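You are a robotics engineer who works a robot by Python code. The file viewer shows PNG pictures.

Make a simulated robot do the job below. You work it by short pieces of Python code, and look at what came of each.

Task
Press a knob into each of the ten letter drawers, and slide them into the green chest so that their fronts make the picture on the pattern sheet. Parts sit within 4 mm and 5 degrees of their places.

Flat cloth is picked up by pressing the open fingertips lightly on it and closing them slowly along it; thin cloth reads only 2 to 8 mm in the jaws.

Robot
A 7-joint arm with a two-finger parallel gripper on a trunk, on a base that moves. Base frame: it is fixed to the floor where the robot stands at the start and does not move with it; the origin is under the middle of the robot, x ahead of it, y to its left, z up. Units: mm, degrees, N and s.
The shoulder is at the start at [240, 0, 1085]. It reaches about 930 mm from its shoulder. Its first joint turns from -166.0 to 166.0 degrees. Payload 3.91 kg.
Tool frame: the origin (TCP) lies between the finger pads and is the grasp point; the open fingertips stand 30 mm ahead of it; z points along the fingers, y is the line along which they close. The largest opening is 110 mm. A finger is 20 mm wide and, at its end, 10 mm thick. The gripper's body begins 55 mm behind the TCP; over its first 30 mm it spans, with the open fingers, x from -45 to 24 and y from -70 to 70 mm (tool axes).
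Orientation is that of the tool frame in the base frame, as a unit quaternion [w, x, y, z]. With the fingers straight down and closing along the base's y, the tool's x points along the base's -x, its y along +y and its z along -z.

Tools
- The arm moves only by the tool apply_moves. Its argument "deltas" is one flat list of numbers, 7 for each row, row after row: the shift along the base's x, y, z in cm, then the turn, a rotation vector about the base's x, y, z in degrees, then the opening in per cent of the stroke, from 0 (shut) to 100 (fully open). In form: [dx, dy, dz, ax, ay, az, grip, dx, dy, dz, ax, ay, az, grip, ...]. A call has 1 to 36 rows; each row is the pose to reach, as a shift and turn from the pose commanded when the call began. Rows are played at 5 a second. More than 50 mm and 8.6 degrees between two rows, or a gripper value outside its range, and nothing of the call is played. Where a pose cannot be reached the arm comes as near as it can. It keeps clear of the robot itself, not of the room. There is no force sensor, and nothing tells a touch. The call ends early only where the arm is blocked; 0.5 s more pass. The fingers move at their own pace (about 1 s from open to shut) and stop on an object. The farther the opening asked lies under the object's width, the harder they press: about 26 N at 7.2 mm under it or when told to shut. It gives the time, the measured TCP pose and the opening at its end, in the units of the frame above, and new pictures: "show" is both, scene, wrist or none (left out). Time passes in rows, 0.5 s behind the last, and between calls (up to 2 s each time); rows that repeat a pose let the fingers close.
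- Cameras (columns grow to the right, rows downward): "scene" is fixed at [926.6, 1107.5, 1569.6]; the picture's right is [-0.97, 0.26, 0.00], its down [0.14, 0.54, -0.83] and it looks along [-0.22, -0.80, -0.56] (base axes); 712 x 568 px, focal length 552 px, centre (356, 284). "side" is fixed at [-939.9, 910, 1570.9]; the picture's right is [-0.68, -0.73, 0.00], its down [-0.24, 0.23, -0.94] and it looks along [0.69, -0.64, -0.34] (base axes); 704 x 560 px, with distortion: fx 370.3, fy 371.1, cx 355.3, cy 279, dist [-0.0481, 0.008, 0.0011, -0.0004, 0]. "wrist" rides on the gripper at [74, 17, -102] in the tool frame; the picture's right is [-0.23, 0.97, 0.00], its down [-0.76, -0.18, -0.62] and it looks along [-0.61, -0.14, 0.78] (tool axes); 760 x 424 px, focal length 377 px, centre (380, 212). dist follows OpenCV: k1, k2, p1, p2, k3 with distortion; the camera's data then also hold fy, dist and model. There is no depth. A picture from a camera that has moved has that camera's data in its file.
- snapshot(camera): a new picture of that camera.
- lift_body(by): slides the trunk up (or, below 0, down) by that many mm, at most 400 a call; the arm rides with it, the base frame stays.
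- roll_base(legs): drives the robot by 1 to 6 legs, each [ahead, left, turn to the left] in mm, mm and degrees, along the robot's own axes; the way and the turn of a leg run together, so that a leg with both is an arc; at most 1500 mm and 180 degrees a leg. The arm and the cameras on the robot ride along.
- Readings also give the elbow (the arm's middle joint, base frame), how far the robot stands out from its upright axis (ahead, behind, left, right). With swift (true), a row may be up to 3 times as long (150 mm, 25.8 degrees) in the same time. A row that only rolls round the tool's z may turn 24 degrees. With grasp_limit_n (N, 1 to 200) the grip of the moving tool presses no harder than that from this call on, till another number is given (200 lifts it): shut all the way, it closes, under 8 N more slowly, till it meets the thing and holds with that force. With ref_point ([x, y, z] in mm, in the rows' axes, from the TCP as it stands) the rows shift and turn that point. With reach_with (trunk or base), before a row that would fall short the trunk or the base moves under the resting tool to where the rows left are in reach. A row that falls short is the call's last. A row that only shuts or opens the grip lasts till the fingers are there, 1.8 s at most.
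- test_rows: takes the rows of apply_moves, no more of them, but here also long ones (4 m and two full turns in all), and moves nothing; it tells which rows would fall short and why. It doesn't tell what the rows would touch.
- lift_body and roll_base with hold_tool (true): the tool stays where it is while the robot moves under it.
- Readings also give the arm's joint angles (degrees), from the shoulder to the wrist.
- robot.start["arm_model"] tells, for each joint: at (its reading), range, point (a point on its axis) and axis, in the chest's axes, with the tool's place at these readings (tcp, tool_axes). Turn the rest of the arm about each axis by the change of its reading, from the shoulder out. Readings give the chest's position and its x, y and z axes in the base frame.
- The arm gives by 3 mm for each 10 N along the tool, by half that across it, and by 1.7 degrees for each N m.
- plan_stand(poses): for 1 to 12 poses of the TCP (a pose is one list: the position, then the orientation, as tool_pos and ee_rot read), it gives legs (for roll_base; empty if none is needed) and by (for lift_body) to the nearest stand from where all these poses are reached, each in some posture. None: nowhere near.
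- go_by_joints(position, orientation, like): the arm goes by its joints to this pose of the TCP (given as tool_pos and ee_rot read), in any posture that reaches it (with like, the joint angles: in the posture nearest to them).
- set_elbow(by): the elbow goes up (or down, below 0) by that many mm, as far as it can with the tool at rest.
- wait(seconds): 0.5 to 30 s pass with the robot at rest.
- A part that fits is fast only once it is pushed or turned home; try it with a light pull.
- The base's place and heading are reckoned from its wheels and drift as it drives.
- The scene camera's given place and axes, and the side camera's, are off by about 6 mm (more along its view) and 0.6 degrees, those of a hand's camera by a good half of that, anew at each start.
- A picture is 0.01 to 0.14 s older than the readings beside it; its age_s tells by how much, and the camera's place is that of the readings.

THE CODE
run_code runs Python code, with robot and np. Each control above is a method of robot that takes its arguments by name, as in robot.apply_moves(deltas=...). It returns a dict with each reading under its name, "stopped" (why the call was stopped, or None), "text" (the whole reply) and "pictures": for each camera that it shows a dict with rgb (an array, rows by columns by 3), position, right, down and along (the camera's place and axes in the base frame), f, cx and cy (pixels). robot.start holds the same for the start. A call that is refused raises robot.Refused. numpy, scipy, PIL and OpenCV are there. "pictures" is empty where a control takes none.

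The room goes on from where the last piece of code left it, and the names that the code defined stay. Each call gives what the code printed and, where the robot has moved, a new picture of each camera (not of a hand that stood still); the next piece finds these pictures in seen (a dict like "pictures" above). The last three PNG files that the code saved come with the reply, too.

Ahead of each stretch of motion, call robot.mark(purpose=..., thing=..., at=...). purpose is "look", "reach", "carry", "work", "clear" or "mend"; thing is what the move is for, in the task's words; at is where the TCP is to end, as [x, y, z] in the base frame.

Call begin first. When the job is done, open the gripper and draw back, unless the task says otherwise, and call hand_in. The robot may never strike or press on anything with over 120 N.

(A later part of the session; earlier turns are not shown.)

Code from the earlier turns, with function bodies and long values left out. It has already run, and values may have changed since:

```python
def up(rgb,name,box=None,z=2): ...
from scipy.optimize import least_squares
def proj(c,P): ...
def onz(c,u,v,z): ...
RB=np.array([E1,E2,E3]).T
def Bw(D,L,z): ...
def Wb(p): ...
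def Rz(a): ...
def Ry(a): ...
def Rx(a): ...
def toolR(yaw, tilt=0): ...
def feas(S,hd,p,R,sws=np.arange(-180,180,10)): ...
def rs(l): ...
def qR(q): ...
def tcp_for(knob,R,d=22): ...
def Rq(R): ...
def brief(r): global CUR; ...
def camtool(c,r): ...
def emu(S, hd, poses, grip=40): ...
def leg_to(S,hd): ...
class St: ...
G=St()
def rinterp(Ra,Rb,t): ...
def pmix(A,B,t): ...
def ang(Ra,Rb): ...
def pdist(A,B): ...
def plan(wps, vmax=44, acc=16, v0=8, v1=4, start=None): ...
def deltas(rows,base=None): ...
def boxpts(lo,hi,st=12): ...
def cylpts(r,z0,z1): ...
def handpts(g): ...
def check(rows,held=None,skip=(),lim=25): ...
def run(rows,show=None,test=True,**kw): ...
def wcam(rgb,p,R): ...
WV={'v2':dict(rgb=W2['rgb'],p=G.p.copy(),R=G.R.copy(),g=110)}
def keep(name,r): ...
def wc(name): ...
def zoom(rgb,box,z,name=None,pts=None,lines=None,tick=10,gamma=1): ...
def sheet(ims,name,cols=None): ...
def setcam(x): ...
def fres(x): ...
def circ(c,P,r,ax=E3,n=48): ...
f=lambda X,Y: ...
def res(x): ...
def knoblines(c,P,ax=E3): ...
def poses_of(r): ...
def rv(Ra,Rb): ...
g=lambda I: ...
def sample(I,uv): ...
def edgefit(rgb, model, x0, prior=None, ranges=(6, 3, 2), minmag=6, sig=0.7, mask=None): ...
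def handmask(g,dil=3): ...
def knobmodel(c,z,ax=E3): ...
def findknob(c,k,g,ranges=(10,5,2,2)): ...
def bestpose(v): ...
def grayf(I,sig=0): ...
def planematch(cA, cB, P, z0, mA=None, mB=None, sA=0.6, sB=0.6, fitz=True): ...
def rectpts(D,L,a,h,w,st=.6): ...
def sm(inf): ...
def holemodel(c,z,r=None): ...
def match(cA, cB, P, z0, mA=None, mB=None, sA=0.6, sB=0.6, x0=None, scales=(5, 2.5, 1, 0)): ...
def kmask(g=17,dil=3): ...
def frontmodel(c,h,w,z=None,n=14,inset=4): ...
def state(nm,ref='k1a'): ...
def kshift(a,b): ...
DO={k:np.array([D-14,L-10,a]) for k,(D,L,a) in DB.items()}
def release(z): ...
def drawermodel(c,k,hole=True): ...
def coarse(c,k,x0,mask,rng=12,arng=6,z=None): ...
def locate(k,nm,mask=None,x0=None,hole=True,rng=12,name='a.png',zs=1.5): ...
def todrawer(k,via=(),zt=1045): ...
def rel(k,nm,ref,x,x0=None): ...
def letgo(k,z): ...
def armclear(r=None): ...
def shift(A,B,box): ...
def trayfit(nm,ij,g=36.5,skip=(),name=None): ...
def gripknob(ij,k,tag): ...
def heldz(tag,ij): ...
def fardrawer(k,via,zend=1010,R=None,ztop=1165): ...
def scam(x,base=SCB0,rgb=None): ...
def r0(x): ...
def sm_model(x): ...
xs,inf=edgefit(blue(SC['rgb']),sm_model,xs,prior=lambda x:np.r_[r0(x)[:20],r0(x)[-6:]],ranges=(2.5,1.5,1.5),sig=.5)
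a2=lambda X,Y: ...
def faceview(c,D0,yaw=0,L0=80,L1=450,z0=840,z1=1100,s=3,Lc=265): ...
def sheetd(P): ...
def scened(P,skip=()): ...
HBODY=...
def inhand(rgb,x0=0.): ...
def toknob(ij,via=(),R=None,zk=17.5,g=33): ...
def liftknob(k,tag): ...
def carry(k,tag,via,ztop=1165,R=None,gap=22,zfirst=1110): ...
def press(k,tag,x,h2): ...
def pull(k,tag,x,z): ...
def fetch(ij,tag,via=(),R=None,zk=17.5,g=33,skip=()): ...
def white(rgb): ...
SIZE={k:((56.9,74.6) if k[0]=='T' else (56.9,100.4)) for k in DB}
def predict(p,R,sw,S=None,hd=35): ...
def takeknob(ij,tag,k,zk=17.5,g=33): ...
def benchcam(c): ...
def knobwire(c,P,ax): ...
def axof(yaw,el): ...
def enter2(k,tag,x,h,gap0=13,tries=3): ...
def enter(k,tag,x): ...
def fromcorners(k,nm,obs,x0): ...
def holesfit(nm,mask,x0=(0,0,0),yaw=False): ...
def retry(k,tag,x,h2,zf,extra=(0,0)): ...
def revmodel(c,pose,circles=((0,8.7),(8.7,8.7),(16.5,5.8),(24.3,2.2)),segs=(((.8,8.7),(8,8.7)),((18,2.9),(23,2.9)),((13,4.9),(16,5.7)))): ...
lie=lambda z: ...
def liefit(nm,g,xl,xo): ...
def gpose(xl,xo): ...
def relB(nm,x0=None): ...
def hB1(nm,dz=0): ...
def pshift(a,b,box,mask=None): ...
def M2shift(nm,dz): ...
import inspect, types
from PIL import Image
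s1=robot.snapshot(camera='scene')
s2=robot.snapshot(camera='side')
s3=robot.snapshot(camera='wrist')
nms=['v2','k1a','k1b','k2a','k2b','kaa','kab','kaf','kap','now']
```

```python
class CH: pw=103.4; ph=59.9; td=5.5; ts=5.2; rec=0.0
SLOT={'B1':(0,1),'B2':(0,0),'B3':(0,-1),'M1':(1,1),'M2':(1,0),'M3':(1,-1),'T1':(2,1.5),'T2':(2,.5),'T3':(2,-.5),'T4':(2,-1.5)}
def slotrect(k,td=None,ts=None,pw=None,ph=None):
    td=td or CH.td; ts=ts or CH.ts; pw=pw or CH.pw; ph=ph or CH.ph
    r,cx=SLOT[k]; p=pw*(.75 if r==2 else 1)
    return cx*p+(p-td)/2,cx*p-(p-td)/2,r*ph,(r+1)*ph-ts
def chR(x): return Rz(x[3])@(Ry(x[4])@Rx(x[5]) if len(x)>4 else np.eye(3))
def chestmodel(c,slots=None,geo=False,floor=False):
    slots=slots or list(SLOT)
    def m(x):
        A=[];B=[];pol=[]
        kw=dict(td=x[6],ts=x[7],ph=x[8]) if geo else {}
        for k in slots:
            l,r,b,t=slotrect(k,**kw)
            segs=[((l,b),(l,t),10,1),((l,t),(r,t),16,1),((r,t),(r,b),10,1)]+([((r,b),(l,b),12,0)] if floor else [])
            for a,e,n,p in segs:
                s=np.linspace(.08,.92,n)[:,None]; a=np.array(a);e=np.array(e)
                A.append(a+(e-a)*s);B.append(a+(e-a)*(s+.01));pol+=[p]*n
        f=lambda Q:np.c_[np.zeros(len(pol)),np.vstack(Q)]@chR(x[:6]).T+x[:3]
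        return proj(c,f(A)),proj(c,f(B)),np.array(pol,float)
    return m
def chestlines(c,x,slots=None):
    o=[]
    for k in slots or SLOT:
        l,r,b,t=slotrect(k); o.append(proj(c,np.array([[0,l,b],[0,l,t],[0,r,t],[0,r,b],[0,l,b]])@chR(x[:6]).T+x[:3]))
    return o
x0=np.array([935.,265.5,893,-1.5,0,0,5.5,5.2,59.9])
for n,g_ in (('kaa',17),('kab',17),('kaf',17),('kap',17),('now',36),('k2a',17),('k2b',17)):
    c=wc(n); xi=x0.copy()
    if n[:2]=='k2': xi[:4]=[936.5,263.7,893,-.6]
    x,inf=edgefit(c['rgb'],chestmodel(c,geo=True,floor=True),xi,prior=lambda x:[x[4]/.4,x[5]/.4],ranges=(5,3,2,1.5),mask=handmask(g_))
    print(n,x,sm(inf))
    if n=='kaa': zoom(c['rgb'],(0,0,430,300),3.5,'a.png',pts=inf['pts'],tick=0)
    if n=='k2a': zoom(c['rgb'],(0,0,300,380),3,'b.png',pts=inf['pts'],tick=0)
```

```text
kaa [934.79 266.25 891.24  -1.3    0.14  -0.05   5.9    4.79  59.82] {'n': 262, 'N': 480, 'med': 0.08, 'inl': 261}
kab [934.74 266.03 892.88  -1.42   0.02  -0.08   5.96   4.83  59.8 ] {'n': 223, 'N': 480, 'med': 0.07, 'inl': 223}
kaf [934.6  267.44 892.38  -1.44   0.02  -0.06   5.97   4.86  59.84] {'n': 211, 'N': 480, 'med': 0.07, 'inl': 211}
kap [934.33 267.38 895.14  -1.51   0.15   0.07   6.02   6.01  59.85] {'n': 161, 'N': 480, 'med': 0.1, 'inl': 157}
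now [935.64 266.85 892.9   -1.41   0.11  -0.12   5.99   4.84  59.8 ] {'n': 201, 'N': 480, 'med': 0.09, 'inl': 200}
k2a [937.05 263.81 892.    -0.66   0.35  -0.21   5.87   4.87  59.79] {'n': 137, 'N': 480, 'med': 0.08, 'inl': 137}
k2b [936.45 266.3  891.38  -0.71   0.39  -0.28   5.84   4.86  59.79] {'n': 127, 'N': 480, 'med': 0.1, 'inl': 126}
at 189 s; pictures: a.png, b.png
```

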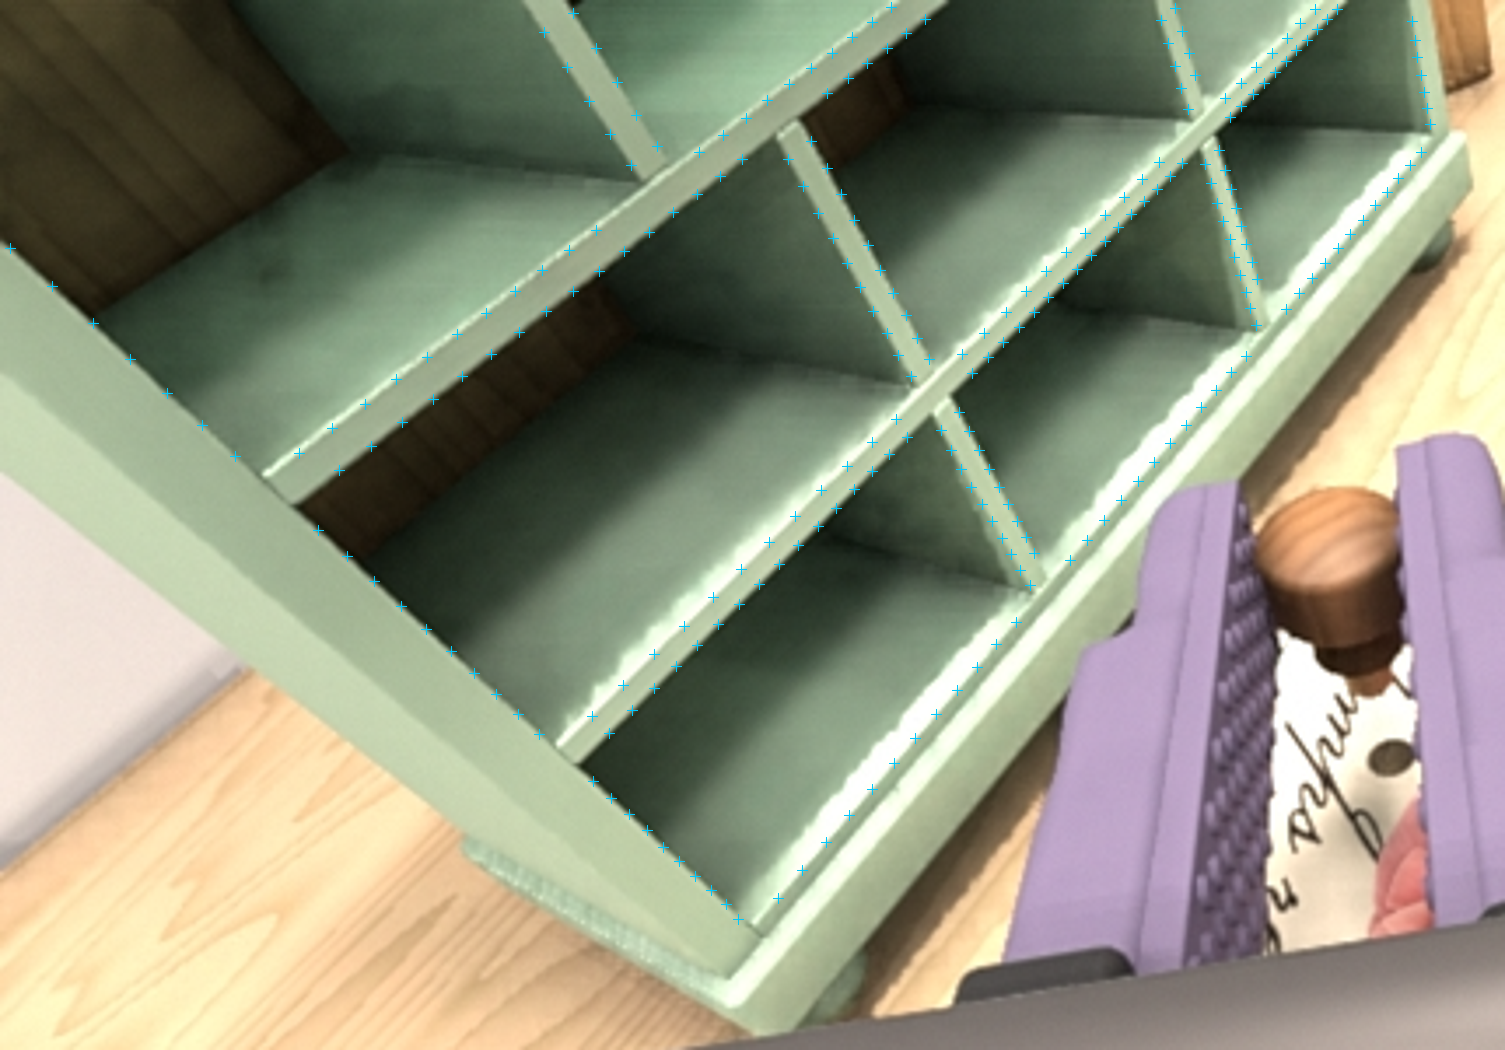

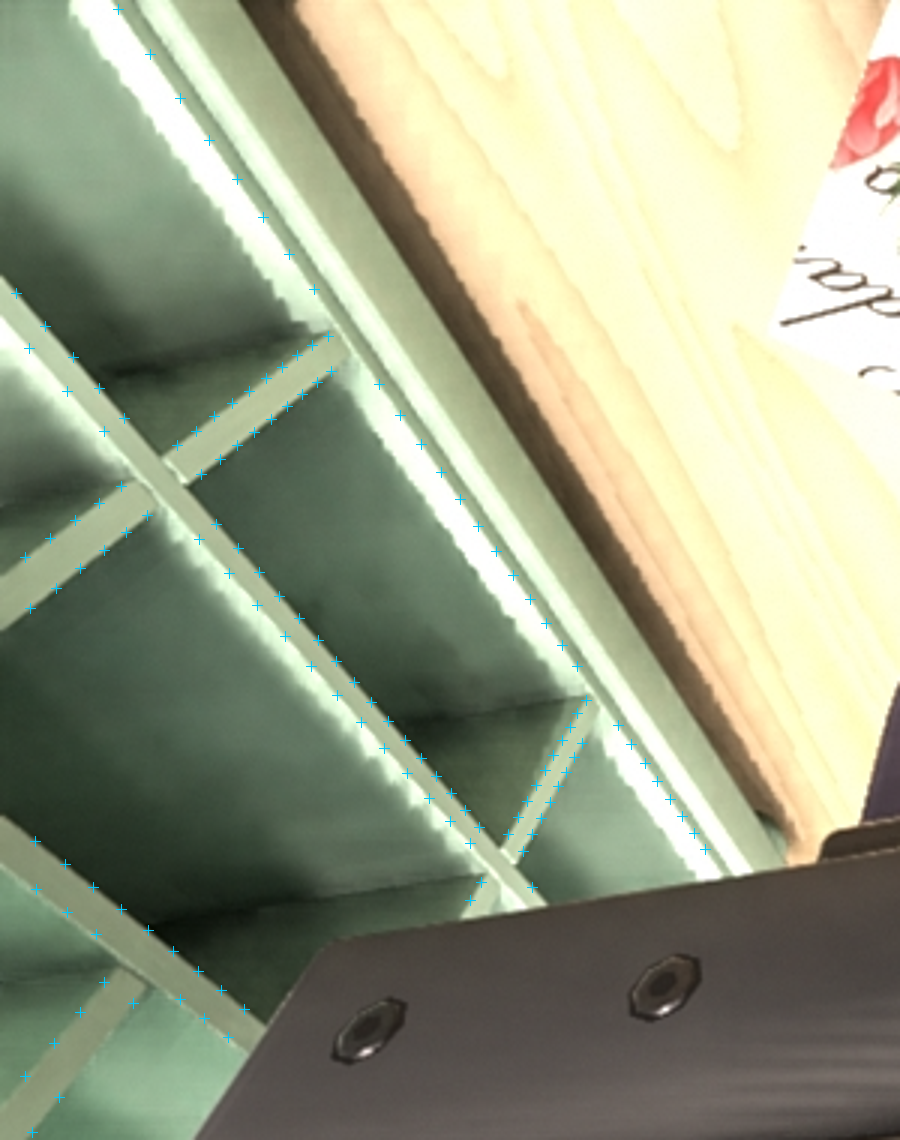

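```python
CH.td=6.;CH.ts=4.9;CH.ph=59.85
def tri_box(nm,pose,items):
    c=wc(nm)
    for lab,uv,z in items:
        P=onz(c,uv[0],uv[1],z); print(nm,lab,(Rz(pose[2]).T@(P-[pose[0],pose[1],pose[3]])).round(1))
for zt in (849,850,851):
    print(zt)
    tri_box('kaa',(764.44,228.03,46.72,955.05),[('o1',(483.4,143.5),zt),('o2',(544.7,218.3),zt),('c',(607.5,193),zt)])
    tri_box('k9a',(1026.13,-13.16,-130.34,954.35),[('o1',(316.3,7.8),zt),('o2',(462.3,28),zt)])
    tri_box('k1b',(797.16,373.81,-165.88,955.4),[('o1',(215.5,16.7),zt),('o2',(304.5,141),zt)])
zoom(WV['kaa']['rgb'],(460,0,670,230),6,'a.png')
zoom(WV['k1b']['rgb'],(30,0,320,270),5,'b.png')
```

```text
849
kaa o1 [  20.7  -52.8 -106. ]
kaa o2 [  20.9   44.  -106. ]
kaa c [ -30.6   44.  -106. ]
k9a o1 [  24.7   48.3 -105.4]
k9a o2 [  24.8  -48.1 -105.4]
k1b o1 [  22.9   48.1 -106.4]
k1b o2 [  23.2  -48.9 -106.4]
850
kaa o1 [  21.2  -51.8 -105. ]
kaa o2 [  21.4   44.6 -105. ]
kaa c [ -29.9   44.6 -105. ]
k9a o1 [  24.9   48.2 -104.4]
k9a o2 [  25.   -47.8 -104.4]
k1b o1 [  23.3   48.1 -105.4]
k1b o2 [  23.6  -48.5 -105.4]
851
kaa o1 [  21.7  -50.8 -104. ]
kaa o2 [  21.9   45.2 -104. ]
kaa c [ -29.2   45.2 -104. ]
k9a o1 [  25.1   48.1 -103.4]
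k9a o2 [  25.1  -47.6 -103.4]
k1b o1 [  23.8   48.  -104.4]
k1b o2 [  24.   -48.1 -104.4]
at 189 s; pictures: a.png, b.png
```

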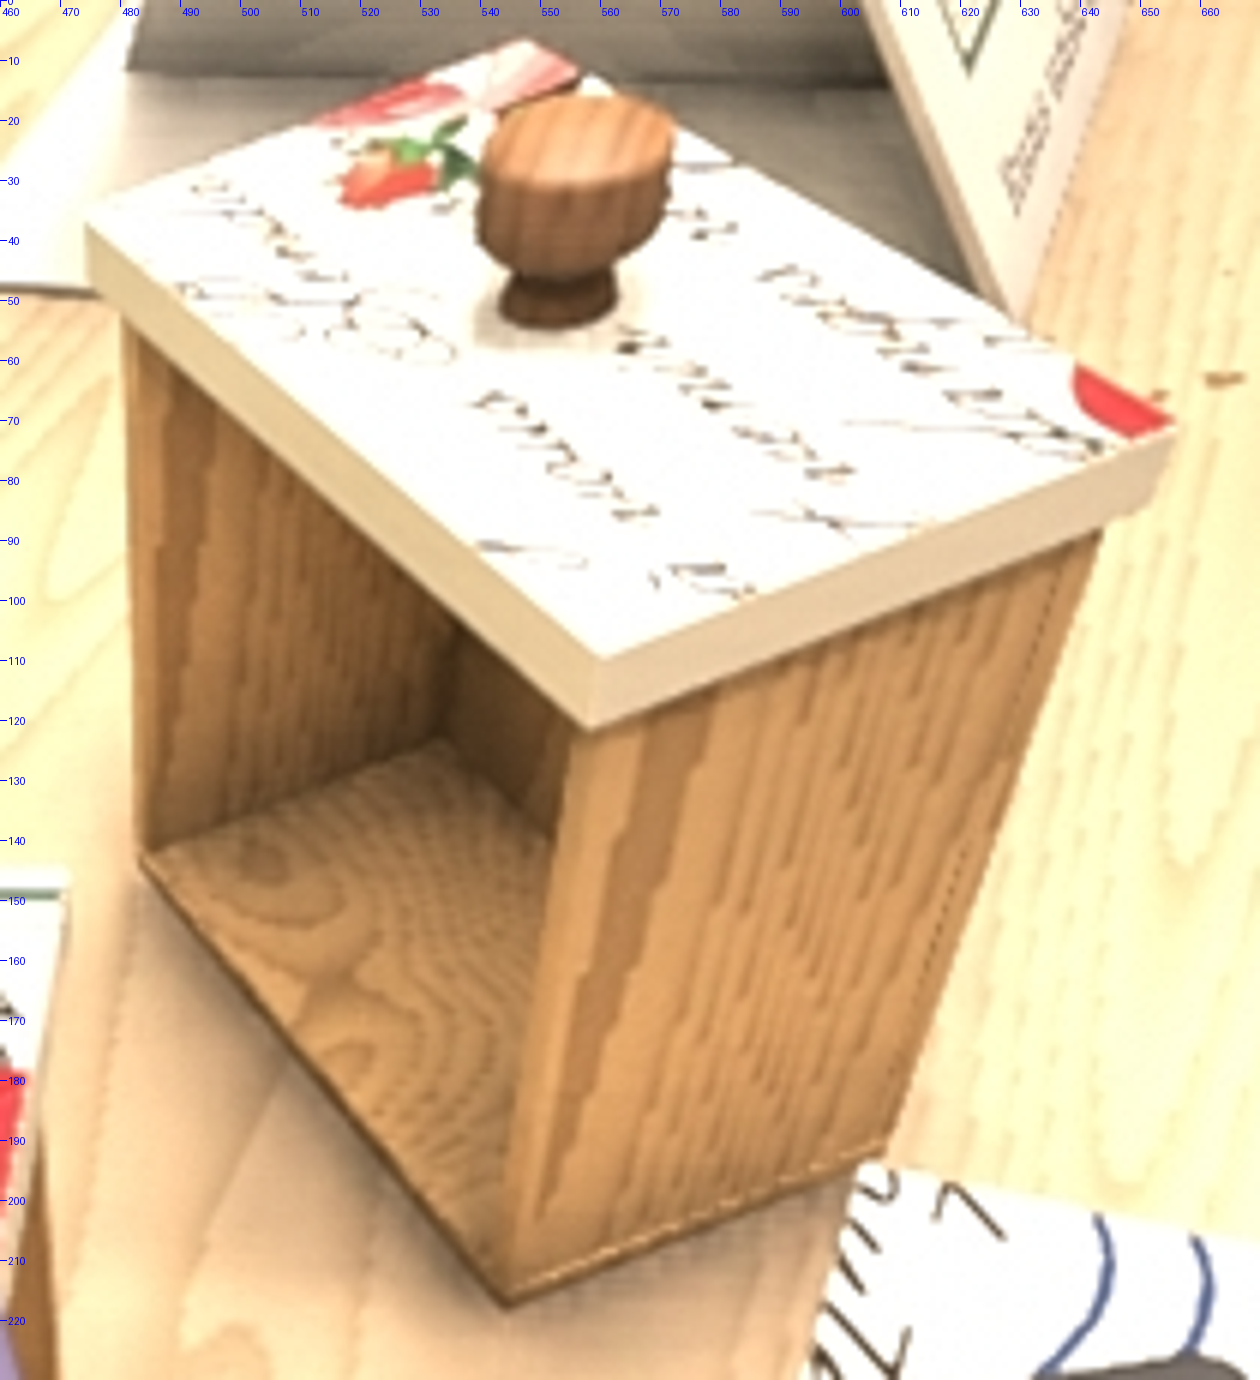

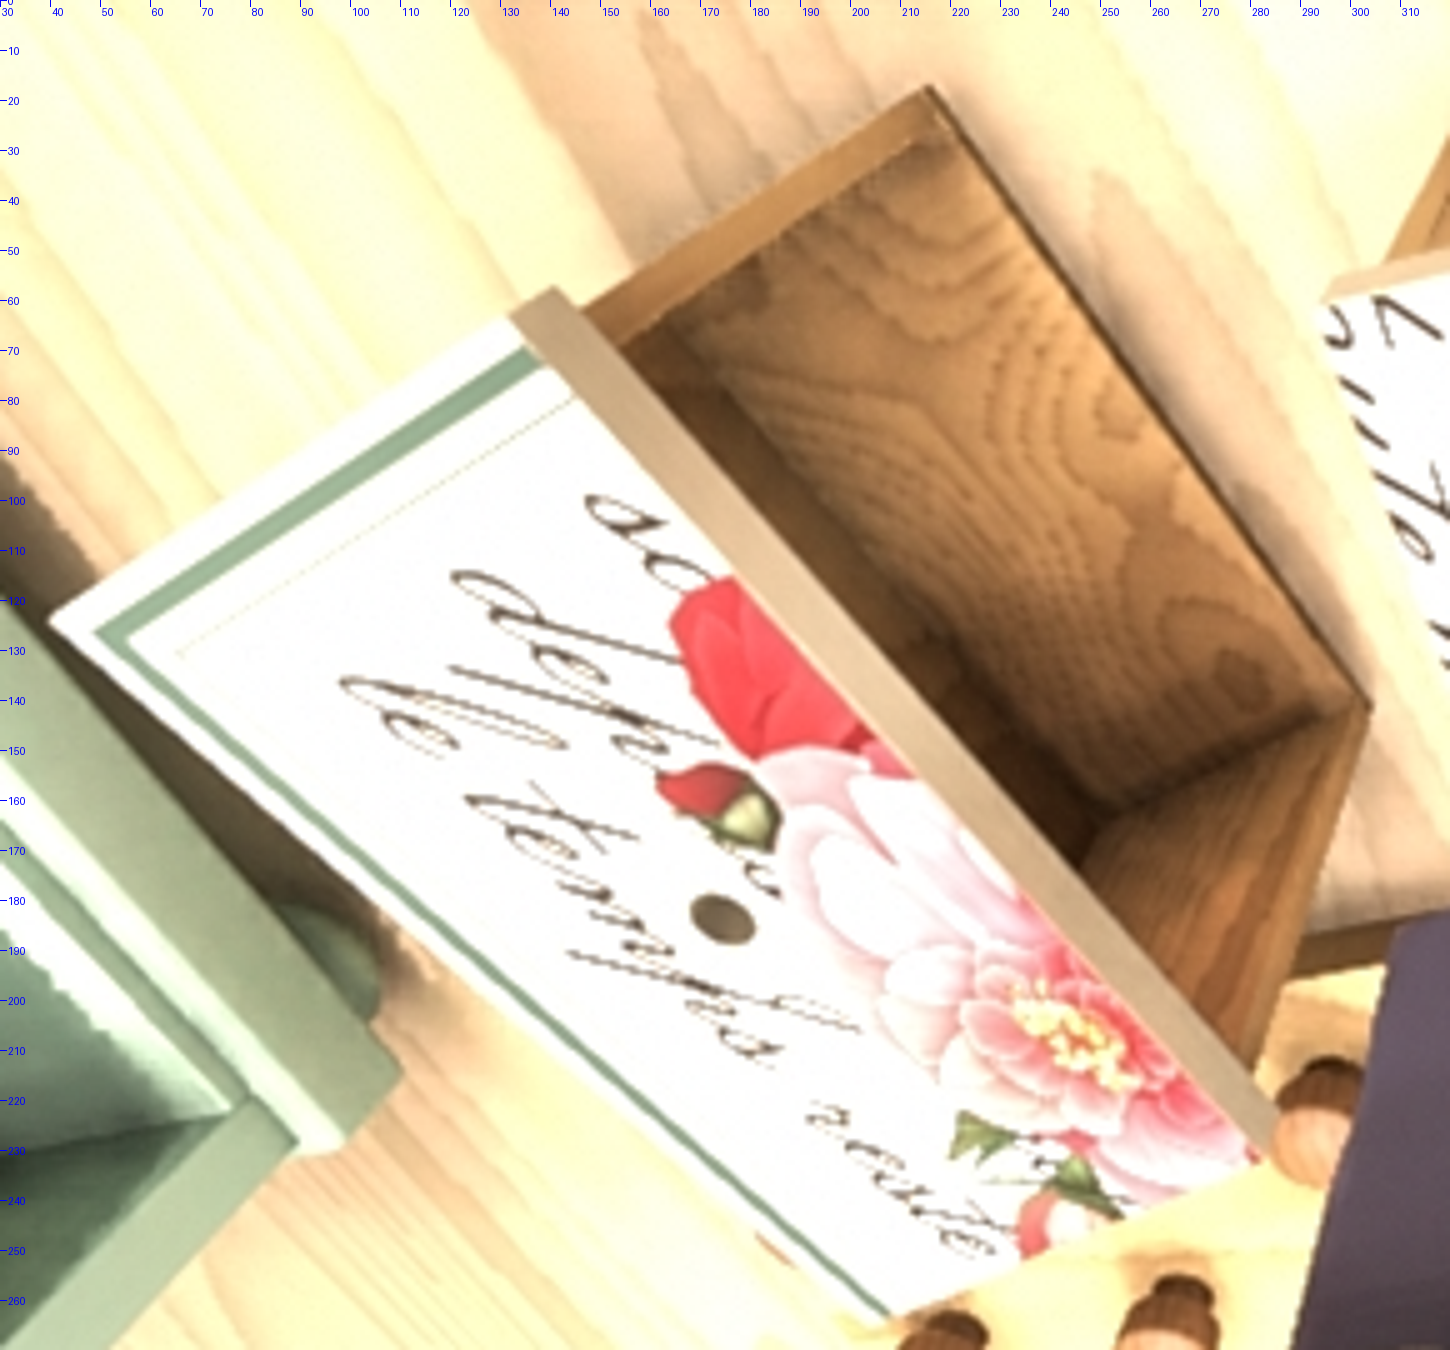

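```python
def dpt(kind,a,b,g):
    tf,bw,xt,xb,ln=g
    if kind=='t': return np.array([a*28.45,b*50.2,0])
    if kind=='f': return np.array([a*28.45,b*50.2,-tf])
    return np.array([xt if a>0 else -xb,b*bw,-ln if kind=='b' else -tf])
obsA=[('t',1,-1,(474.5,36.5)),('t',1,1,(560.5,109.8)),('t',-1,1,(655.8,70)),('t',-1,-1,(547.5,6.3)),('f',1,1,(558.5,121.8)),('f',1,-1,(474.8,47)),('f',-1,1,(650.8,83.5)),('b',1,-1,(483,143.5)),('b',1,1,(544.7,218.3)),('b',-1,1,(607.5,192.7)),('e',1,-1,(480,52)),('e',-1,1,(643.7,88))]
obsB=[('t',-1,1,(39.5,124.3)),('t',1,1,(131.5,62.8)),('t',1,-1,(281.5,232.5)),('f',1,1,(140.6,57)),('b',1,1,(215.8,16.7)),('b',1,-1,(304.7,141.3)),('e',1,1,(146,61.5)),('e',1,-1,(280.5,213.5))]
def resd(x):
    o=[]
    for nm,obs,p in (('kaa',obsA,x[5:11]),('k1b',obsB,x[11:17])):
        c=wc(nm); R=chR(p)
        for kind,a,b,uv in obs:
            if kind=='e':
                A=proj(c,R@dpt('e',a,b,x[:5])+p[:3]);B=proj(c,R@dpt('b',a,b,x[:5])+p[:3]); t=(B-A)/np.linalg.norm(B-A); o.append(t[0]*(uv[1]-A[1])-t[1]*(uv[0]-A[0]))
            else: o+=list(proj(c,R@dpt(kind,a,b,x[:5])+p[:3])-uv)
        o+=[p[4]/1,p[5]/1]
    return np.array(o)
s=least_squares(resd,[7,47,25,27,104,764.4,228,955,46.7,0,0,797.2,373.8,955.4,-165.9,0,0])
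print(s.x,np.abs(s.fun).max(),s.fun.std())
print(np.sqrt(np.diag(np.linalg.inv(s.jac.T@s.jac)))*.35)
```

```text
[   8.26   48.22   25.27   26.55  103.62  765.44  222.11  951.3    46.99    0.79   -0.41  798.46  374.19  954.34 -166.17    0.12   -0.08] 0.7910660001663476 0.33291174892692593
[0.16 0.1  0.2  0.27 0.43 0.09 0.41 0.27 0.1  0.12 0.11 0.21 0.09 0.26 0.1  0.15 0.09]
at 189 s; pictures: none, as the robot has not moved
```

```python
print([ (j['range']) for j in robot.start['arm_model']['joints']] if 'joints' in robot.start['arm_model'] else robot.start['arm_model'])
for z in np.unique((HBODY[:,2]//20)*20):
    m=(HBODY[:,2]//20)*20==z; print(z,HBODY[m].min(0)[:2],HBODY[m].max(0)[:2])
for n in ['k3p','k4p','k5p','k6p','k7p','k8p','k9p']:
    R=WV[n]['R']; print(n,WV[n]['p'],np.degrees(np.arctan2(R[1,0],R[0,0])).round(),R[:,2].round(2),np.round(WV[n]['r']['joint angles']), armclear(WV[n]['r']))
```

```text
{'at': [59.27, 121.25, -41.46, 109.93, -38.72, 115.16, -102.74], 'range': [[-164.0, 164.0], [-66.0, 124.0], [-147.0, 147.0], [2.0, 147.0], [-164.0, 164.0], [-115.0, 115.0], [-172.0, 172.0]], 'point': [[100.0, 0.0, 100.0], [100.0, 0.0, 0.0], [147.2, -79.4, 56.0], [270.3, -240.8, 209.4], [312.2, -155.4, 283.3], [361.0, 60.7, 387.5], [361.0, 60.7, 317.5]], 'axis': [[0.0, 0.0, -1.0], [-0.8596, -0.511, 0.0], [0.4369, -0.7348, 0.5188], [-0.8197, -0.0878, 0.566], [0.1992, 0.8828, 0.4255], [-0.9754, 0.2202, -0.0002], [0.0002, 0.0003, -1.0]], 'slides': [False, False, False, False, False, False, False], 'tcp': [361.1, 60.8, 182.5], 'tool_axes': [[-1.0, -0.0002, -0.0002], [-0.0002, 1.0, 0.0003], [0.0002, 0.0003, -1.0]]}
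-260.0 [-62.   -61.06] [62.   61.06]
-240.0 [-62.   -61.06] [62.   61.06]
-220.0 [-62.   -61.06] [62.   61.06]
-200.0 [-62.   -61.06] [62.   61.06]
-180.0 [-62.   -61.06] [62.   61.06]
-160.0 [-40.   -39.39] [40.   39.39]
-140.0 [-40.   -39.39] [92.   39.39]
-120.0 [-40.   -39.39] [92.   39.39]
-100.0 [-46. -52.] [92. 52.]
-80.0 [-46. -52.] [24. 52.]
-60.0 [-46. -52.] [24. 52.]
k3p [1149.1    90.76  982.22] -90.0 [ 0.  0. -1.] [-11. 101.  96.  79.  78.  86.  58.] ({'upper': ('chest', 114), 'elbow': ('chest', 87), 'fore': ('wall', 58)}, 'swivel', -79, 'dist', 599, array([ 554.,   20., 1149.]))
k4p [1183.    313.62  984.11] -90.0 [ 0.  0. -1.] [-12.  96.  94.  45.  83.  90.  93.] ({'upper': ('chest', 94), 'elbow': ('chest', 67), 'fore': ('wall', 28)}, 'swivel', -83, 'dist', 692, array([ 553.,   21., 1149.]))
k5p [1145.69 -166.82  985.24] -90.0 [ 0.   -0.21 -0.98] [ 11. 104. 102.  76.  66.  73.  42.] ({'upper': ('sheet', 69), 'elbow': ('sheet', 60), 'fore': ('wall', 58)}, 'swivel', -73, 'dist', 610, array([ 553.,   22., 1149.]))
k6p [1139.41 -310.99  981.93] -90.0 [ 0.  0. -1.] [ 41. 108. 119.  54.  58.  79.  38.] ({'upper': ('sheet', 66), 'elbow': ('sheet', 54), 'fore': ('wall', 62)}, 'swivel', -56, 'dist', 673, array([ 553.,   21., 1148.]))
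k7p [1000.79 -256.01  982.94] -90.0 [ 0.  0. -1.] [ 18. 102.  94.  98.  79.  84.  10.] ({'upper': ('sheet', 50), 'elbow': ('sheet', 39), 'fore': ('sheet', 57)}, 'swivel', -78, 'dist', 525, array([ 553.,   21., 1148.]))
k8p [1164.07  -46.33  981.51] -60.0 [ 0.  0. -1.] [  4. 102.  98.  75.  77.  85.  17.] ({'upper': ('sheet', 87), 'elbow': ('chest', 66), 'fore': ('wall', 41)}, 'swivel', -76, 'dist', 613, array([ 553.,   21., 1150.]))
k9p [1025.7   -15.13  983.52] -110.0 [ 0.  0. -1.] [-16. 102.  92. 109.  80.  84.  52.] ({'upper': ('chest', 134), 'elbow': ('chest', 107), 'fore': ('sheet', 68)}, 'swivel', -80, 'dist', 474, array([ 553.,   21., 1149.]))
at 189 s; pictures: none, as the robot has not moved
```

```python
print('xs' in globals() and xs)
cS=scam(xs,rgb=s1['pictures']['scene']['rgb'])
W=G.p-205*G.R[:,2]; E=Wb(CUR['elbow']); print(W,E)
S=np.array([554,21,1150.]); Rh35=Rz(35); q=np.array(CUR['joint angles'])
R4=Rz(-q[0])@Ry(-q[1])@Rz(-q[2])@Ry(-q[3]); a6=Rh35@R4@Rz(-q[4])@[0,1,0]; print(a6)
if a6[2]<0: a6=-a6
L=[circ(cS,W+a6*h,45,a6) for h in (-50,0,50)]+[circ(cS,G.p+G.R@[0,0,z],40,G.R[:,2]) for z in(-110,-150)]
zoom(cS['rgb'],(360,320,620,480),6,'a.png',lines=L)
```

```text
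[-13.47  -9.67  -0.36  -0.3   -0.42  -0.44]
[ 679.24  565.25 1015.27] [431.4  303.78 966.1 ]
[-0.02 -0.26  0.97]
at 189 s; pictures: a.png
```

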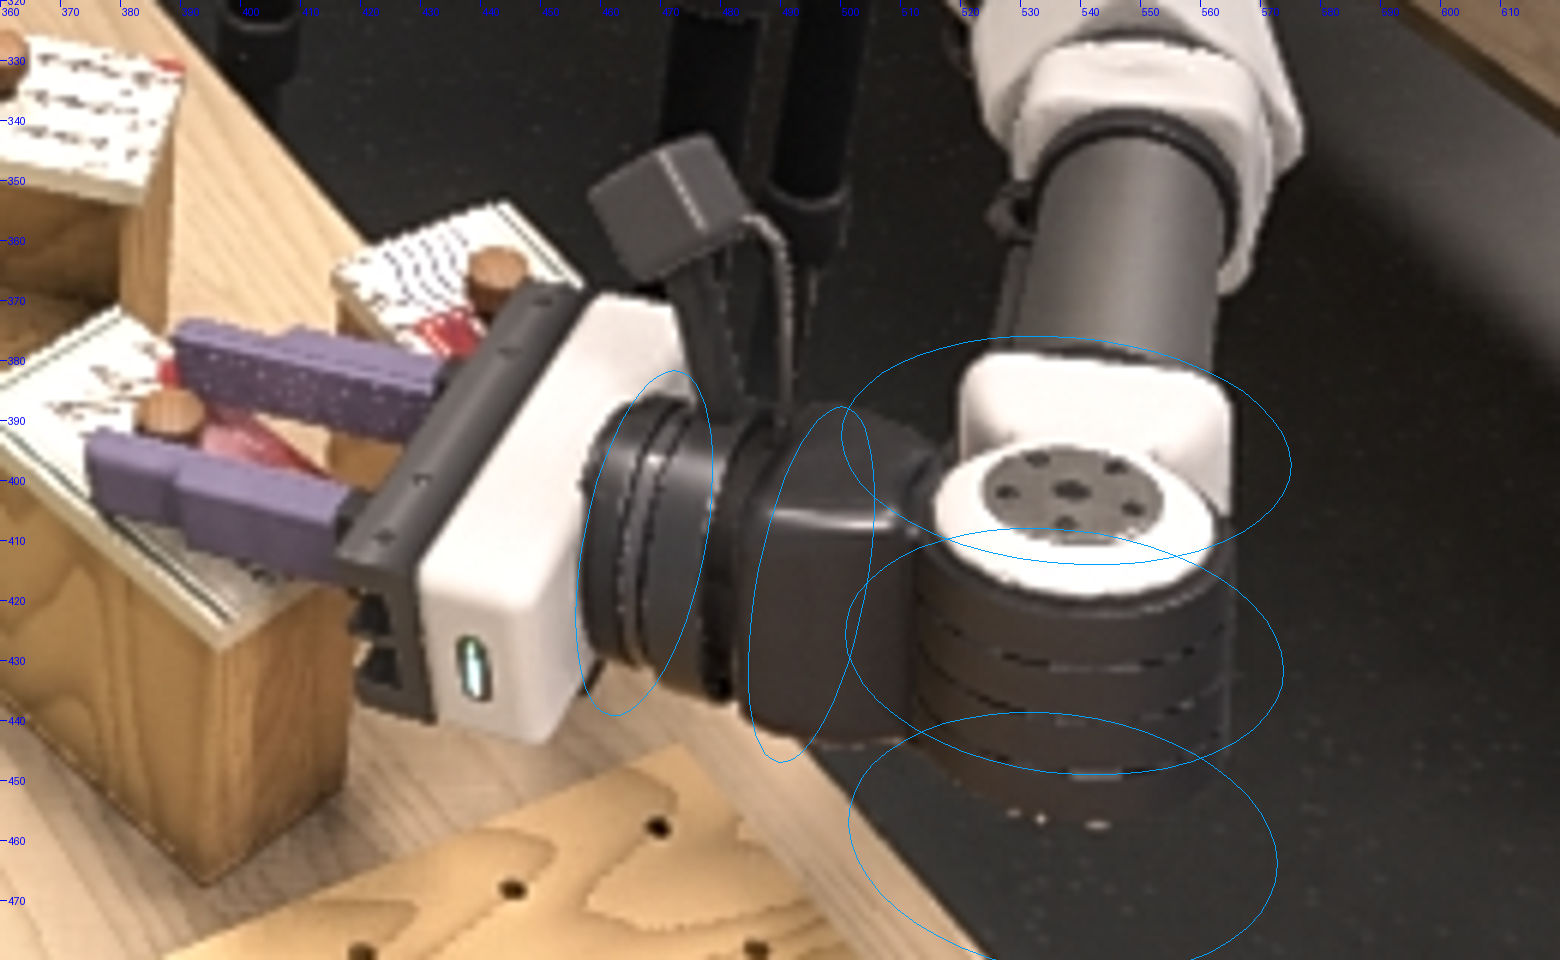

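```python
CHX=np.array([935.3,266.2,892.3,-1.1,0,0])
BT,BB,BL,TF=25.3,26.6,104.,8.
def bw(k): return SIZE[k][1]/2-2.0
RDT=np.diag([1.,-1,-1])
def nominal_hold(roll=0,tilt=0):
    # drawer pose in the tool frame
    Rt=toolR(roll,tilt); pt=np.array([0,0,12.])-(18.)*Rt[:,2]
    return Rt.T@(-pt),Rt.T
def entrypose(k,x,dy,dz,th,ph,chx=None,side=1):
    # leading (top, side) rear corner at depth x, dy from its wall, dz under the ceiling
    chx=CHX if chx is None else chx; l,r,b,t=slotrect(k)
    R=Rz(-side*th)@Ry(ph)@Ry(-90); c=np.array([x,(l-dy) if side>0 else (r+dy),t-dz]); p=c-R@[BT,side*bw(k),-BL]
    Rc=chR(chx); return chx[:3]+Rc@p,Rc@R
def toolfor(dp,hold):
    R=dp[1]@hold[1].T; return dp[0]-R@hold[0],R
H0=nominal_hold()
for S in ([500,-120,1150],[530,-110,1150],[550,-110,1150]):
    S=np.array(S,float); print('S',S)
    for k in SLOT:
        o=[]
        for a in ((-12,2.2,2.5,5,10),(9,0,1,0,0),(96,.5,1.5,0,0)):
            p,R=toolfor(entrypose(k,*a),H0); o.append((int(np.linalg.norm(p-205*R[:,2]-S)),rs([s for s in feas(S,35,p,R) if s<0])))
        p=np.r_[DO[k][:2],985]; R=toolR(DO[k][2]); d=int(np.linalg.norm(p-205*R[:,2]-S))
        pr=predict(p,R,-78,S)
        print(k,o,'pick',d,pr)
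```

```text
S [ 500. -120. 1150.]
B1 [(558, '-180..-40'), (557, '-180..-40'), (578, '-130..-40')] pick 578 ([('table', 288), ('T4', 270), ('chest', 114)], [465.0, 234.0, 1215.0], [-66, 101, 96, 85, 78, 85, -177])
B2 [(461, '-180..-140,-100..-40'), (466, '-180..-150,-100..-50'), (492, '-130..-40')] pick 520 ([('sheet', 70), ('sheet', 43), ('sheet', 41)], [811.0, 50.0, 1222.0], [1, 102, 94, 99, 79, 84, 158])
B3 [(369, '-170..-170,-70..-40'), (383, '-160..-160,-80..-50'), (414, '-130..-50')] pick 537 ([('sheet', 169), ('sheet', 143), ('sheet', 36)], [712.0, 164.0, 1220.0], [-24, 102, 95, 95, 79, 84, 95])
M1 [(542, '-180..-40'), (535, '-180..-40'), (557, '-170..-40')] pick 648 ([('sheet', 44), ('sheet', 17), ('sheet', 32)], [833.0, 12.0, 1203.0], [8, 99, 98, 64, 78, 87, 89])
M2 [(443, '-180..-130,-100..-40'), (440, '-180..-140,-100..-40'), (467, '-170..-40')] pick 437 ([('table', 288), ('T4', 320), ('chest', 139)], [407.0, 220.0, 1230.0], [-76, 103, 92, 117, 79, 83, -52])
M3 [(346, '-180..-160,-70..-50'), (351, '-170..-170,-80..-40'), (384, '-170..-40')] pick 683 ([('sheet', 71), ('sheet', 44), ('sheet', 34)], [787.0, 95.0, 1195.0], [-7, 98, 100, 49, 78, 88, -97])
T1 [(546, '-180..-40'), (531, '-180..-40'), (554, '-180..-40')] pick 809 None
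T2 [(470, '-180..-50'), (457, '-180..-40'), (483, '-170..-40')] pick 668 ([('sheet', 32), ('sheet', 5), ('sheet', 28)], [857.0, -86.0, 1199.0], [24, 99, 99, 56, 78, 87, 99])
T3 [(394, '-180..-130,-70..-50'), (385, '-180..-140,-90..-50'), (415, '-170..-40')] pick 668 ([('sheet', 48), ('sheet', 21), ('sheet', 27)], [815.0, 50.0, 1199.0], [1, 99, 99, 56, 78, 87, -124])
T4 [(319, '-180..-150,-60..-60'), (314, '-170..-170,-80..-50'), (351, '-180..-50')] pick 527 ([('table', 288), ('T4', 344), ('T4', 169)], [368.0, 209.0, 1221.0], [-83, 102, 95, 97, 79, 84, -159])
S [ 530. -110. 1150.]
B1 [(544, '-180..-40'), (543, '-180..-40'), (560, '-130..-40')] pick 554 ([('sheet', 262), ('T4', 272), ('chest', 114)], [463.0, 239.0, 1218.0], [-71, 101, 95, 91, 79, 84, -178])
B2 [(448, '-180..-160,-70..-40'), (452, '-180..-160,-80..-50'), (473, '-120..-50')] pick 494 ([('sheet', 63), ('sheet', 36), ('sheet', 46)], [838.0, 65.0, 1225.0], [0, 102, 94, 105, 79, 83, 153])
B3 [(355, '-60..-40'), (368, '-70..-50'), (394, '-110..-50')] pick 506 ([('sheet', 168), ('sheet', 147), ('sheet', 41)], [726.0, 185.0, 1224.0], [-27, 102, 94, 102, 79, 84, 91])
M1 [(529, '-180..-40'), (520, '-180..-40'), (538, '-170..-40')] pick 619 ([('sheet', 43), ('sheet', 16), ('sheet', 38)], [853.0, 42.0, 1209.0], [4, 100, 97, 73, 78, 86, 83])
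M2 [(429, '-180..-150,-70..-40'), (425, '-180..-160,-80..-40'), (447, '-160..-40')] pick 412 ([('sheet', 262), ('T4', 321), ('chest', 139)], [407.0, 220.0, 1232.0], [-81, 103, 91, 122, 79, 82, -52])
M3 [(331, '-180..-170,-50..-50'), (334, '-70..-40'), (362, '-170..-160,-120..-40')] pick 652 ([('sheet', 93), ('sheet', 67), ('sheet', 57)], [790.0, 136.0, 1202.0], [-14, 99, 98, 62, 78, 87, -104])
T1 [(532, '-180..-40'), (517, '-180..-40'), (535, '-170..-40')] pick 778 None
T2 [(455, '-180..-120,-80..-50'), (442, '-180..-130,-90..-40'), (463, '-170..-40')] pick 643 ([('sheet', 34), ('sheet', 12), ('sheet', 36)], [884.0, -56.0, 1204.0], [21, 99, 98, 66, 78, 87, 92])
T3 [(379, '-180..-150,-60..-50'), (368, '-180..-160,-70..-50'), (393, '-170..-50')] pick 637 ([('sheet', 53), ('sheet', 26), ('sheet', 35)], [828.0, 87.0, 1205.0], [-4, 100, 98, 67, 78, 86, -130])
T4 [(303, '-180..-160'), (297, '-170..-170,-60..-50'), (328, '-170..-50')] pick 507 ([('sheet', 262), ('T4', 345), ('T4', 169)], [370.0, 206.0, 1223.0], [-88, 102, 94, 102, 79, 84, -159])
S [ 550. -110. 1150.]
B1 [(543, '-180..-40'), (540, '-180..-40'), (554, '-130..-40')] pick 545 ([('sheet', 243), ('T4', 273), ('chest', 114)], [465.0, 235.0, 1219.0], [-74, 102, 95, 93, 79, 84, -177])
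B2 [(446, '-180..-160,-70..-40'), (449, '-180..-170,-70..-50'), (466, '-120..-50')] pick 475 ([('sheet', 60), ('sheet', 35), ('sheet', 50)], [853.0, 72.0, 1227.0], [-2, 103, 93, 109, 79, 83, 151])
B3 [(353, '-50..-40'), (365, '-60..-50'), (386, '-100..-50')] pick 486 ([('sheet', 165), ('sheet', 149), ('sheet', 43)], [732.0, 194.0, 1225.0], [-30, 102, 93, 107, 79, 83, 90])
M1 [(527, '-180..-40'), (518, '-180..-40'), (533, '-160..-40')] pick 599 ([('sheet', 44), ('sheet', 18), ('sheet', 41)], [865.0, 57.0, 1212.0], [1, 101, 97, 79, 78, 85, 80])
M2 [(427, '-180..-150,-60..-40'), (422, '-180..-160,-70..-40'), (440, '-160..-40')] pick 400 ([('sheet', 243), ('T4', 324), ('chest', 139)], [407.0, 212.0, 1232.0], [-85, 103, 91, 124, 79, 82, -50])
M3 [(328, '-180..-170,-50..-50'), (331, '-160..-160,-60..-40'), (354, '-170..-170,-100..-40')] pick 633 ([('sheet', 101), ('sheet', 78), ('chest', 61)], [793.0, 152.0, 1206.0], [-18, 100, 98, 69, 78, 86, -107])
T1 [(530, '-180..-40'), (514, '-180..-40'), (529, '-170..-40')] pick 762 None
T2 [(453, '-180..-130,-60..-50'), (439, '-180..-140,-70..-40'), (456, '-170..-40')] pick 624 ([('sheet', 34), ('sheet', 20), ('sheet', 44)], [900.0, -41.0, 1208.0], [18, 100, 98, 72, 78, 86, 89])
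T3 [(377, '-180..-150'), (365, '-180..-160,-60..-50'), (386, '-170..-50')] pick 618 ([('sheet', 59), ('sheet', 34), ('sheet', 42)], [835.0, 104.0, 1209.0], [-7, 100, 97, 74, 78, 86, -133])
T4 [(300, '-180..-160'), (293, '-170..-170,-50..-50'), (318, '-170..-160,-110..-50')] pick 501 ([('sheet', 243), ('T4', 345), ('T4', 169)], [374.0, 197.0, 1224.0], [-90, 102, 94, 103, 79, 84, -157])
at 189 s; pictures: none, as the robot has not moved
```

```python
for S,hd in (([520,-110,1150],50),([520,-110,1150],65),([545,-110,1150],55),([520,-110,1150],80)):
    S=np.array(S,float); print('S',S,hd,'front right leg D',(S+Rz(hd)@[-111,-160,0])[0].round())
    for k in ['B1','B2','B3','M2','M3','T1','T2','T3','T4','M1']:
        o=[]
        for a in ((-12,2.2,2.5,5,10),(9,0,1,0,0),(96,.5,1.5,0,0)):
            p,R=toolfor(entrypose(k,*a),H0); o.append((rs([s for s in feas(S,hd,p,R) if s<0])))
        p=np.r_[DO[k][:2],985]; R=toolR(DO[k][2]); d=int(np.linalg.norm(p-205*R[:,2]-S))
        pr=predict(p,R,-78,S,hd)
        print(k,o,'pick',d,pr and pr[2])
```

```text
S [ 520. -110. 1150.] 50 front right leg D 571.0
B1 ['-180..-40', '-180..-40', '-130..-40'] pick 559 [-55, 101, 96, 90, 79, 85, -178]
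B2 ['-180..-40', '-180..-50', '-130..-50'] pick 503 [15, 102, 94, 103, 79, 84, 155]
B3 ['-170..-170,-100..-40', '-100..-50', '-130..-50'] pick 515 [-11, 102, 94, 100, 79, 84, 92]
M2 ['-180..-40', '-180..-40', '-160..-40'] pick 417 [-64, 103, 91, 121, 79, 82, -52]
M3 ['-180..-150,-110..-50', '-170..-170,-110..-40', '-170..-40'] pick 661 [3, 99, 99, 59, 78, 87, -102]
T1 ['-180..-40', '-180..-40', '-170..-40'] pick 787 None
T2 ['-180..-50', '-180..-40', '-170..-40'] pick 652 [37, 99, 99, 62, 78, 87, 94]
T3 ['-180..-50', '-180..-50', '-170..-50'] pick 647 [13, 99, 98, 64, 78, 87, -128]
T4 ['-180..-60', '-170..-160,-120..-50', '-170..-50'] pick 511 [-71, 102, 94, 101, 79, 84, -159]
M1 ['-180..-40', '-180..-40', '-170..-40'] pick 629 [21, 100, 98, 70, 78, 86, 84]
S [ 520. -110. 1150.] 65 front right leg D 618.0
B1 ['-180..-40', '-180..-40', '-130..-40'] pick 559 [-40, 101, 96, 90, 79, 85, -178]
B2 ['-180..-40', '-180..-50', '-130..-50'] pick 503 [30, 102, 94, 103, 79, 84, 155]
B3 ['-170..-40', '-130..-50', '-130..-50'] pick 515 [4, 102, 94, 100, 79, 84, 92]
M2 ['-180..-40', '-180..-40', '-160..-40'] pick 417 [-49, 103, 91, 121, 79, 82, -52]
M3 ['-180..-50', '-170..-40', '-170..-40'] pick 661 [18, 99, 99, 59, 78, 87, -102]
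T1 ['-180..-40', '-180..-40', '-170..-40'] pick 787 None
T2 ['-180..-50', '-180..-40', '-170..-40'] pick 652 [52, 99, 99, 62, 78, 87, 94]
T3 ['-180..-50', '-180..-50', '-170..-50'] pick 647 [28, 99, 98, 64, 78, 87, -128]
T4 ['-180..-60', '-170..-50', '-170..-50'] pick 511 [-56, 102, 94, 101, 79, 84, -159]
M1 ['-180..-40', '-180..-40', '-170..-40'] pick 629 [36, 100, 98, 70, 78, 86, 84]
S [ 545. -110. 1150.] 55 front right leg D 612.0
B1 ['-180..-40', '-180..-40', '-130..-40'] pick 547 [-54, 102, 95, 93, 79, 84, -177]
B2 ['-180..-40', '-180..-50', '-120..-50'] pick 479 [19, 103, 93, 108, 79, 83, 151]
B3 ['-170..-170,-100..-40', '-100..-50', '-130..-50'] pick 491 [-9, 102, 94, 106, 79, 83, 90]
M2 ['-180..-40', '-180..-40', '-160..-40'] pick 403 [-64, 103, 91, 123, 79, 82, -51]
M3 ['-180..-150,-110..-50', '-170..-170,-110..-40', '-170..-40'] pick 637 [3, 100, 98, 67, 78, 86, -106]
T1 ['-180..-40', '-180..-40', '-170..-40'] pick 766 None
T2 ['-180..-50', '-180..-40', '-170..-40'] pick 628 [39, 100, 98, 70, 78, 86, 90]
T3 ['-180..-50', '-180..-50', '-170..-50'] pick 623 [13, 100, 98, 72, 78, 86, -132]
T4 ['-180..-60', '-170..-160,-110..-50', '-170..-50'] pick 503 [-70, 102, 94, 103, 79, 84, -157]
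M1 ['-180..-40', '-180..-40', '-160..-40'] pick 604 [22, 100, 97, 78, 78, 85, 81]
S [ 520. -110. 1150.] 80 front right leg D 658.0
B1 ['-180..-40', '-180..-40', '-130..-40'] pick 559 [-25, 101, 96, 90, 79, 85, -178]
B2 ['-180..-40', '-180..-50', '-130..-50'] pick 503 [45, 102, 94, 103, 79, 84, 155]
B3 ['-170..-40', '-160..-50', '-130..-50'] pick 515 [19, 102, 94, 100, 79, 84, 92]
M2 ['-180..-40', '-180..-40', '-160..-40'] pick 417 [-34, 103, 91, 121, 79, 82, -52]
M3 ['-180..-50', '-170..-40', '-170..-40'] pick 661 [33, 99, 99, 59, 78, 87, -102]
T1 ['-180..-40', '-180..-40', '-170..-40'] pick 787 None
T2 ['-180..-50', '-180..-40', '-170..-40'] pick 652 [67, 99, 99, 62, 78, 87, 94]
T3 ['-180..-50', '-180..-50', '-170..-50'] pick 647 [43, 99, 98, 64, 78, 87, -128]
T4 ['-180..-60', '-170..-50', '-170..-50'] pick 511 [-41, 102, 94, 101, 79, 84, -159]
M1 ['-180..-40', '-180..-40', '-170..-40'] pick 629 [51, 100, 98, 70, 78, 86, 84]
at 189 s; pictures: none, as the robot has not moved
```

```python
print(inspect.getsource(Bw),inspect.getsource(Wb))
OB=np.zeros(3)
def Bw(D,L,z): return RB@np.array([D,L,z],float)+OB
def Wb(p): return (np.array(p,float)-OB)@RB
SB=np.array([515,-112,1150.]); HB=50
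rows=plan([(G.p+[0,0,30],None,33,20),((792,440,1062),toolR(-152),33)],vmax=46)
print(len(rows),check(rows))
print(robot.test_rows(deltas=deltas(rows))['text'])
print([predict(rows[-1][0],rows[-1][1],sw) for sw in(-78,-100,-120)])
p=np.r_[DO['T4'][:2],985]
print([predict(p,toolR(-138),sw,SB,HB) for sw in(-78,-100,-120)])
print(leg_to(SB,HB))
```

```text
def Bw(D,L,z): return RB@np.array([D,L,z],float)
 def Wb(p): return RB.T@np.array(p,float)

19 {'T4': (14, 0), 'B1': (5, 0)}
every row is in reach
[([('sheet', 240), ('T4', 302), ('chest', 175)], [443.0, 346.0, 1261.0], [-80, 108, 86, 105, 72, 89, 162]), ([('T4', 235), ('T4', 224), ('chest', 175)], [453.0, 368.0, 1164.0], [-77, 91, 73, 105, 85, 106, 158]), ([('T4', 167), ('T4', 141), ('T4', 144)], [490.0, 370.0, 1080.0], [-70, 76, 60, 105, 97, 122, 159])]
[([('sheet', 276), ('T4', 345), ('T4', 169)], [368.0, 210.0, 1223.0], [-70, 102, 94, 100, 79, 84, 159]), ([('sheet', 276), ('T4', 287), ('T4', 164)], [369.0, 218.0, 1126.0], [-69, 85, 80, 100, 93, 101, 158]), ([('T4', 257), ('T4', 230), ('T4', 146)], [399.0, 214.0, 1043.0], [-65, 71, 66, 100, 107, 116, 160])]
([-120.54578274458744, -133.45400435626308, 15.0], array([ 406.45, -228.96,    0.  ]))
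at 189 s; pictures: scene, wrist, side
```

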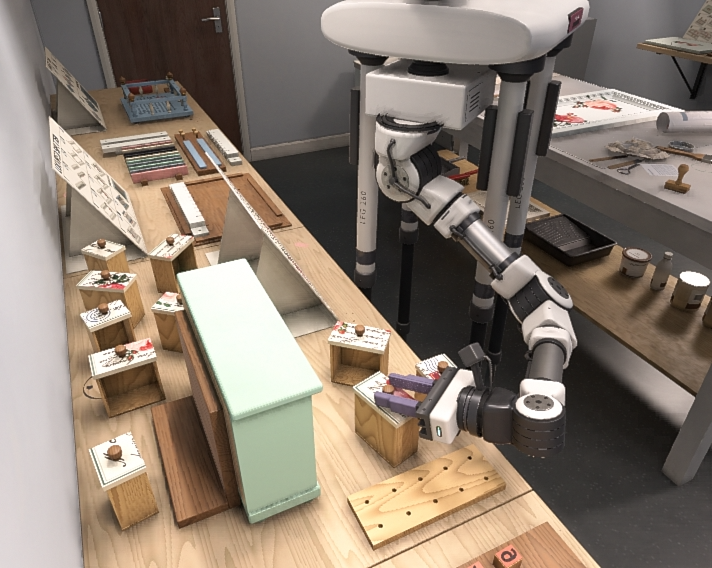

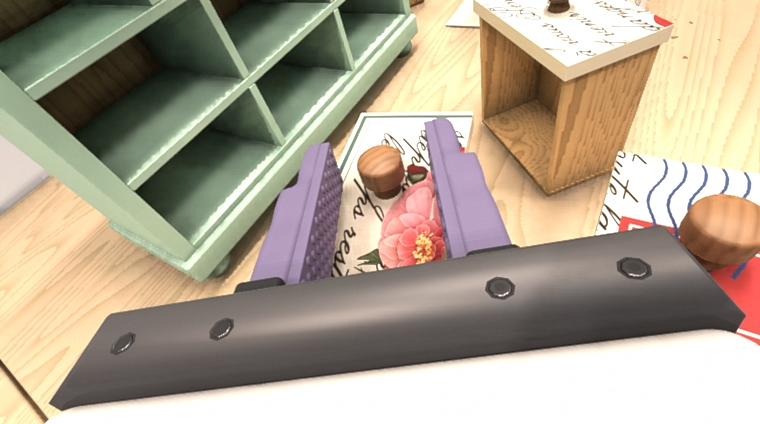

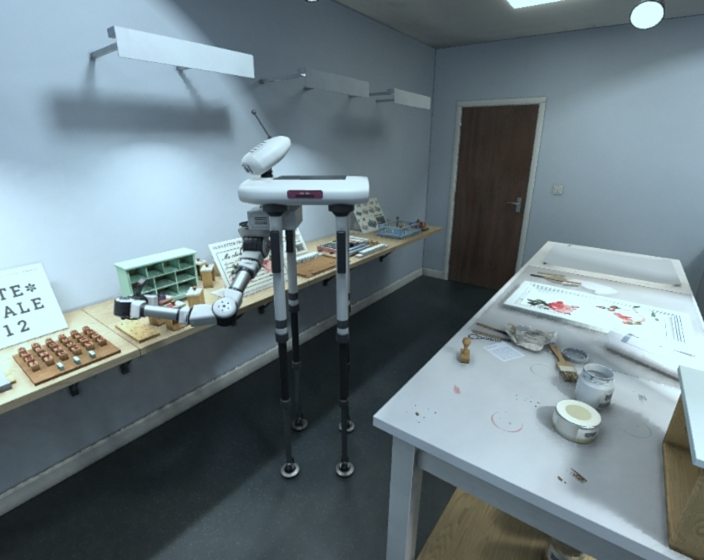

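```python
CMD=(Bw(*G.p),RB@G.R)
def seq(k,hold): return [toolfor(entrypose(k,*a),hold) for a in ((-40,2.2,-10,5,15),(-12,2.2,2.5,5,10),(9,0,1,0,0),(96,.5,1.5,0,0))]
pre=[(np.array([640,355,1062.]),toolR(-137))]
H4=nominal_hold(42)
print('T4',emu(SB,HB,pre+[(np.array([690,370,985.]),toolR(-138)),(np.array([690,370,1110.]),toolR(-138)),(np.array([720,280,1130.]),toolR(-40))]+seq('T4',H4)))
for k in ('M3','B3','T3','B2'):
    print(k,emu(SB,HB,pre+[(np.array([760,250,1150.]),toolR(0,-40))]+seq(k,H0)))
```

```text
T4 every row is in reach
M3 every row is in reach
B3 every row is in reach
T3 every row is in reach
B2 every row is in reach
at 189 s; pictures: scene, wrist, side
```

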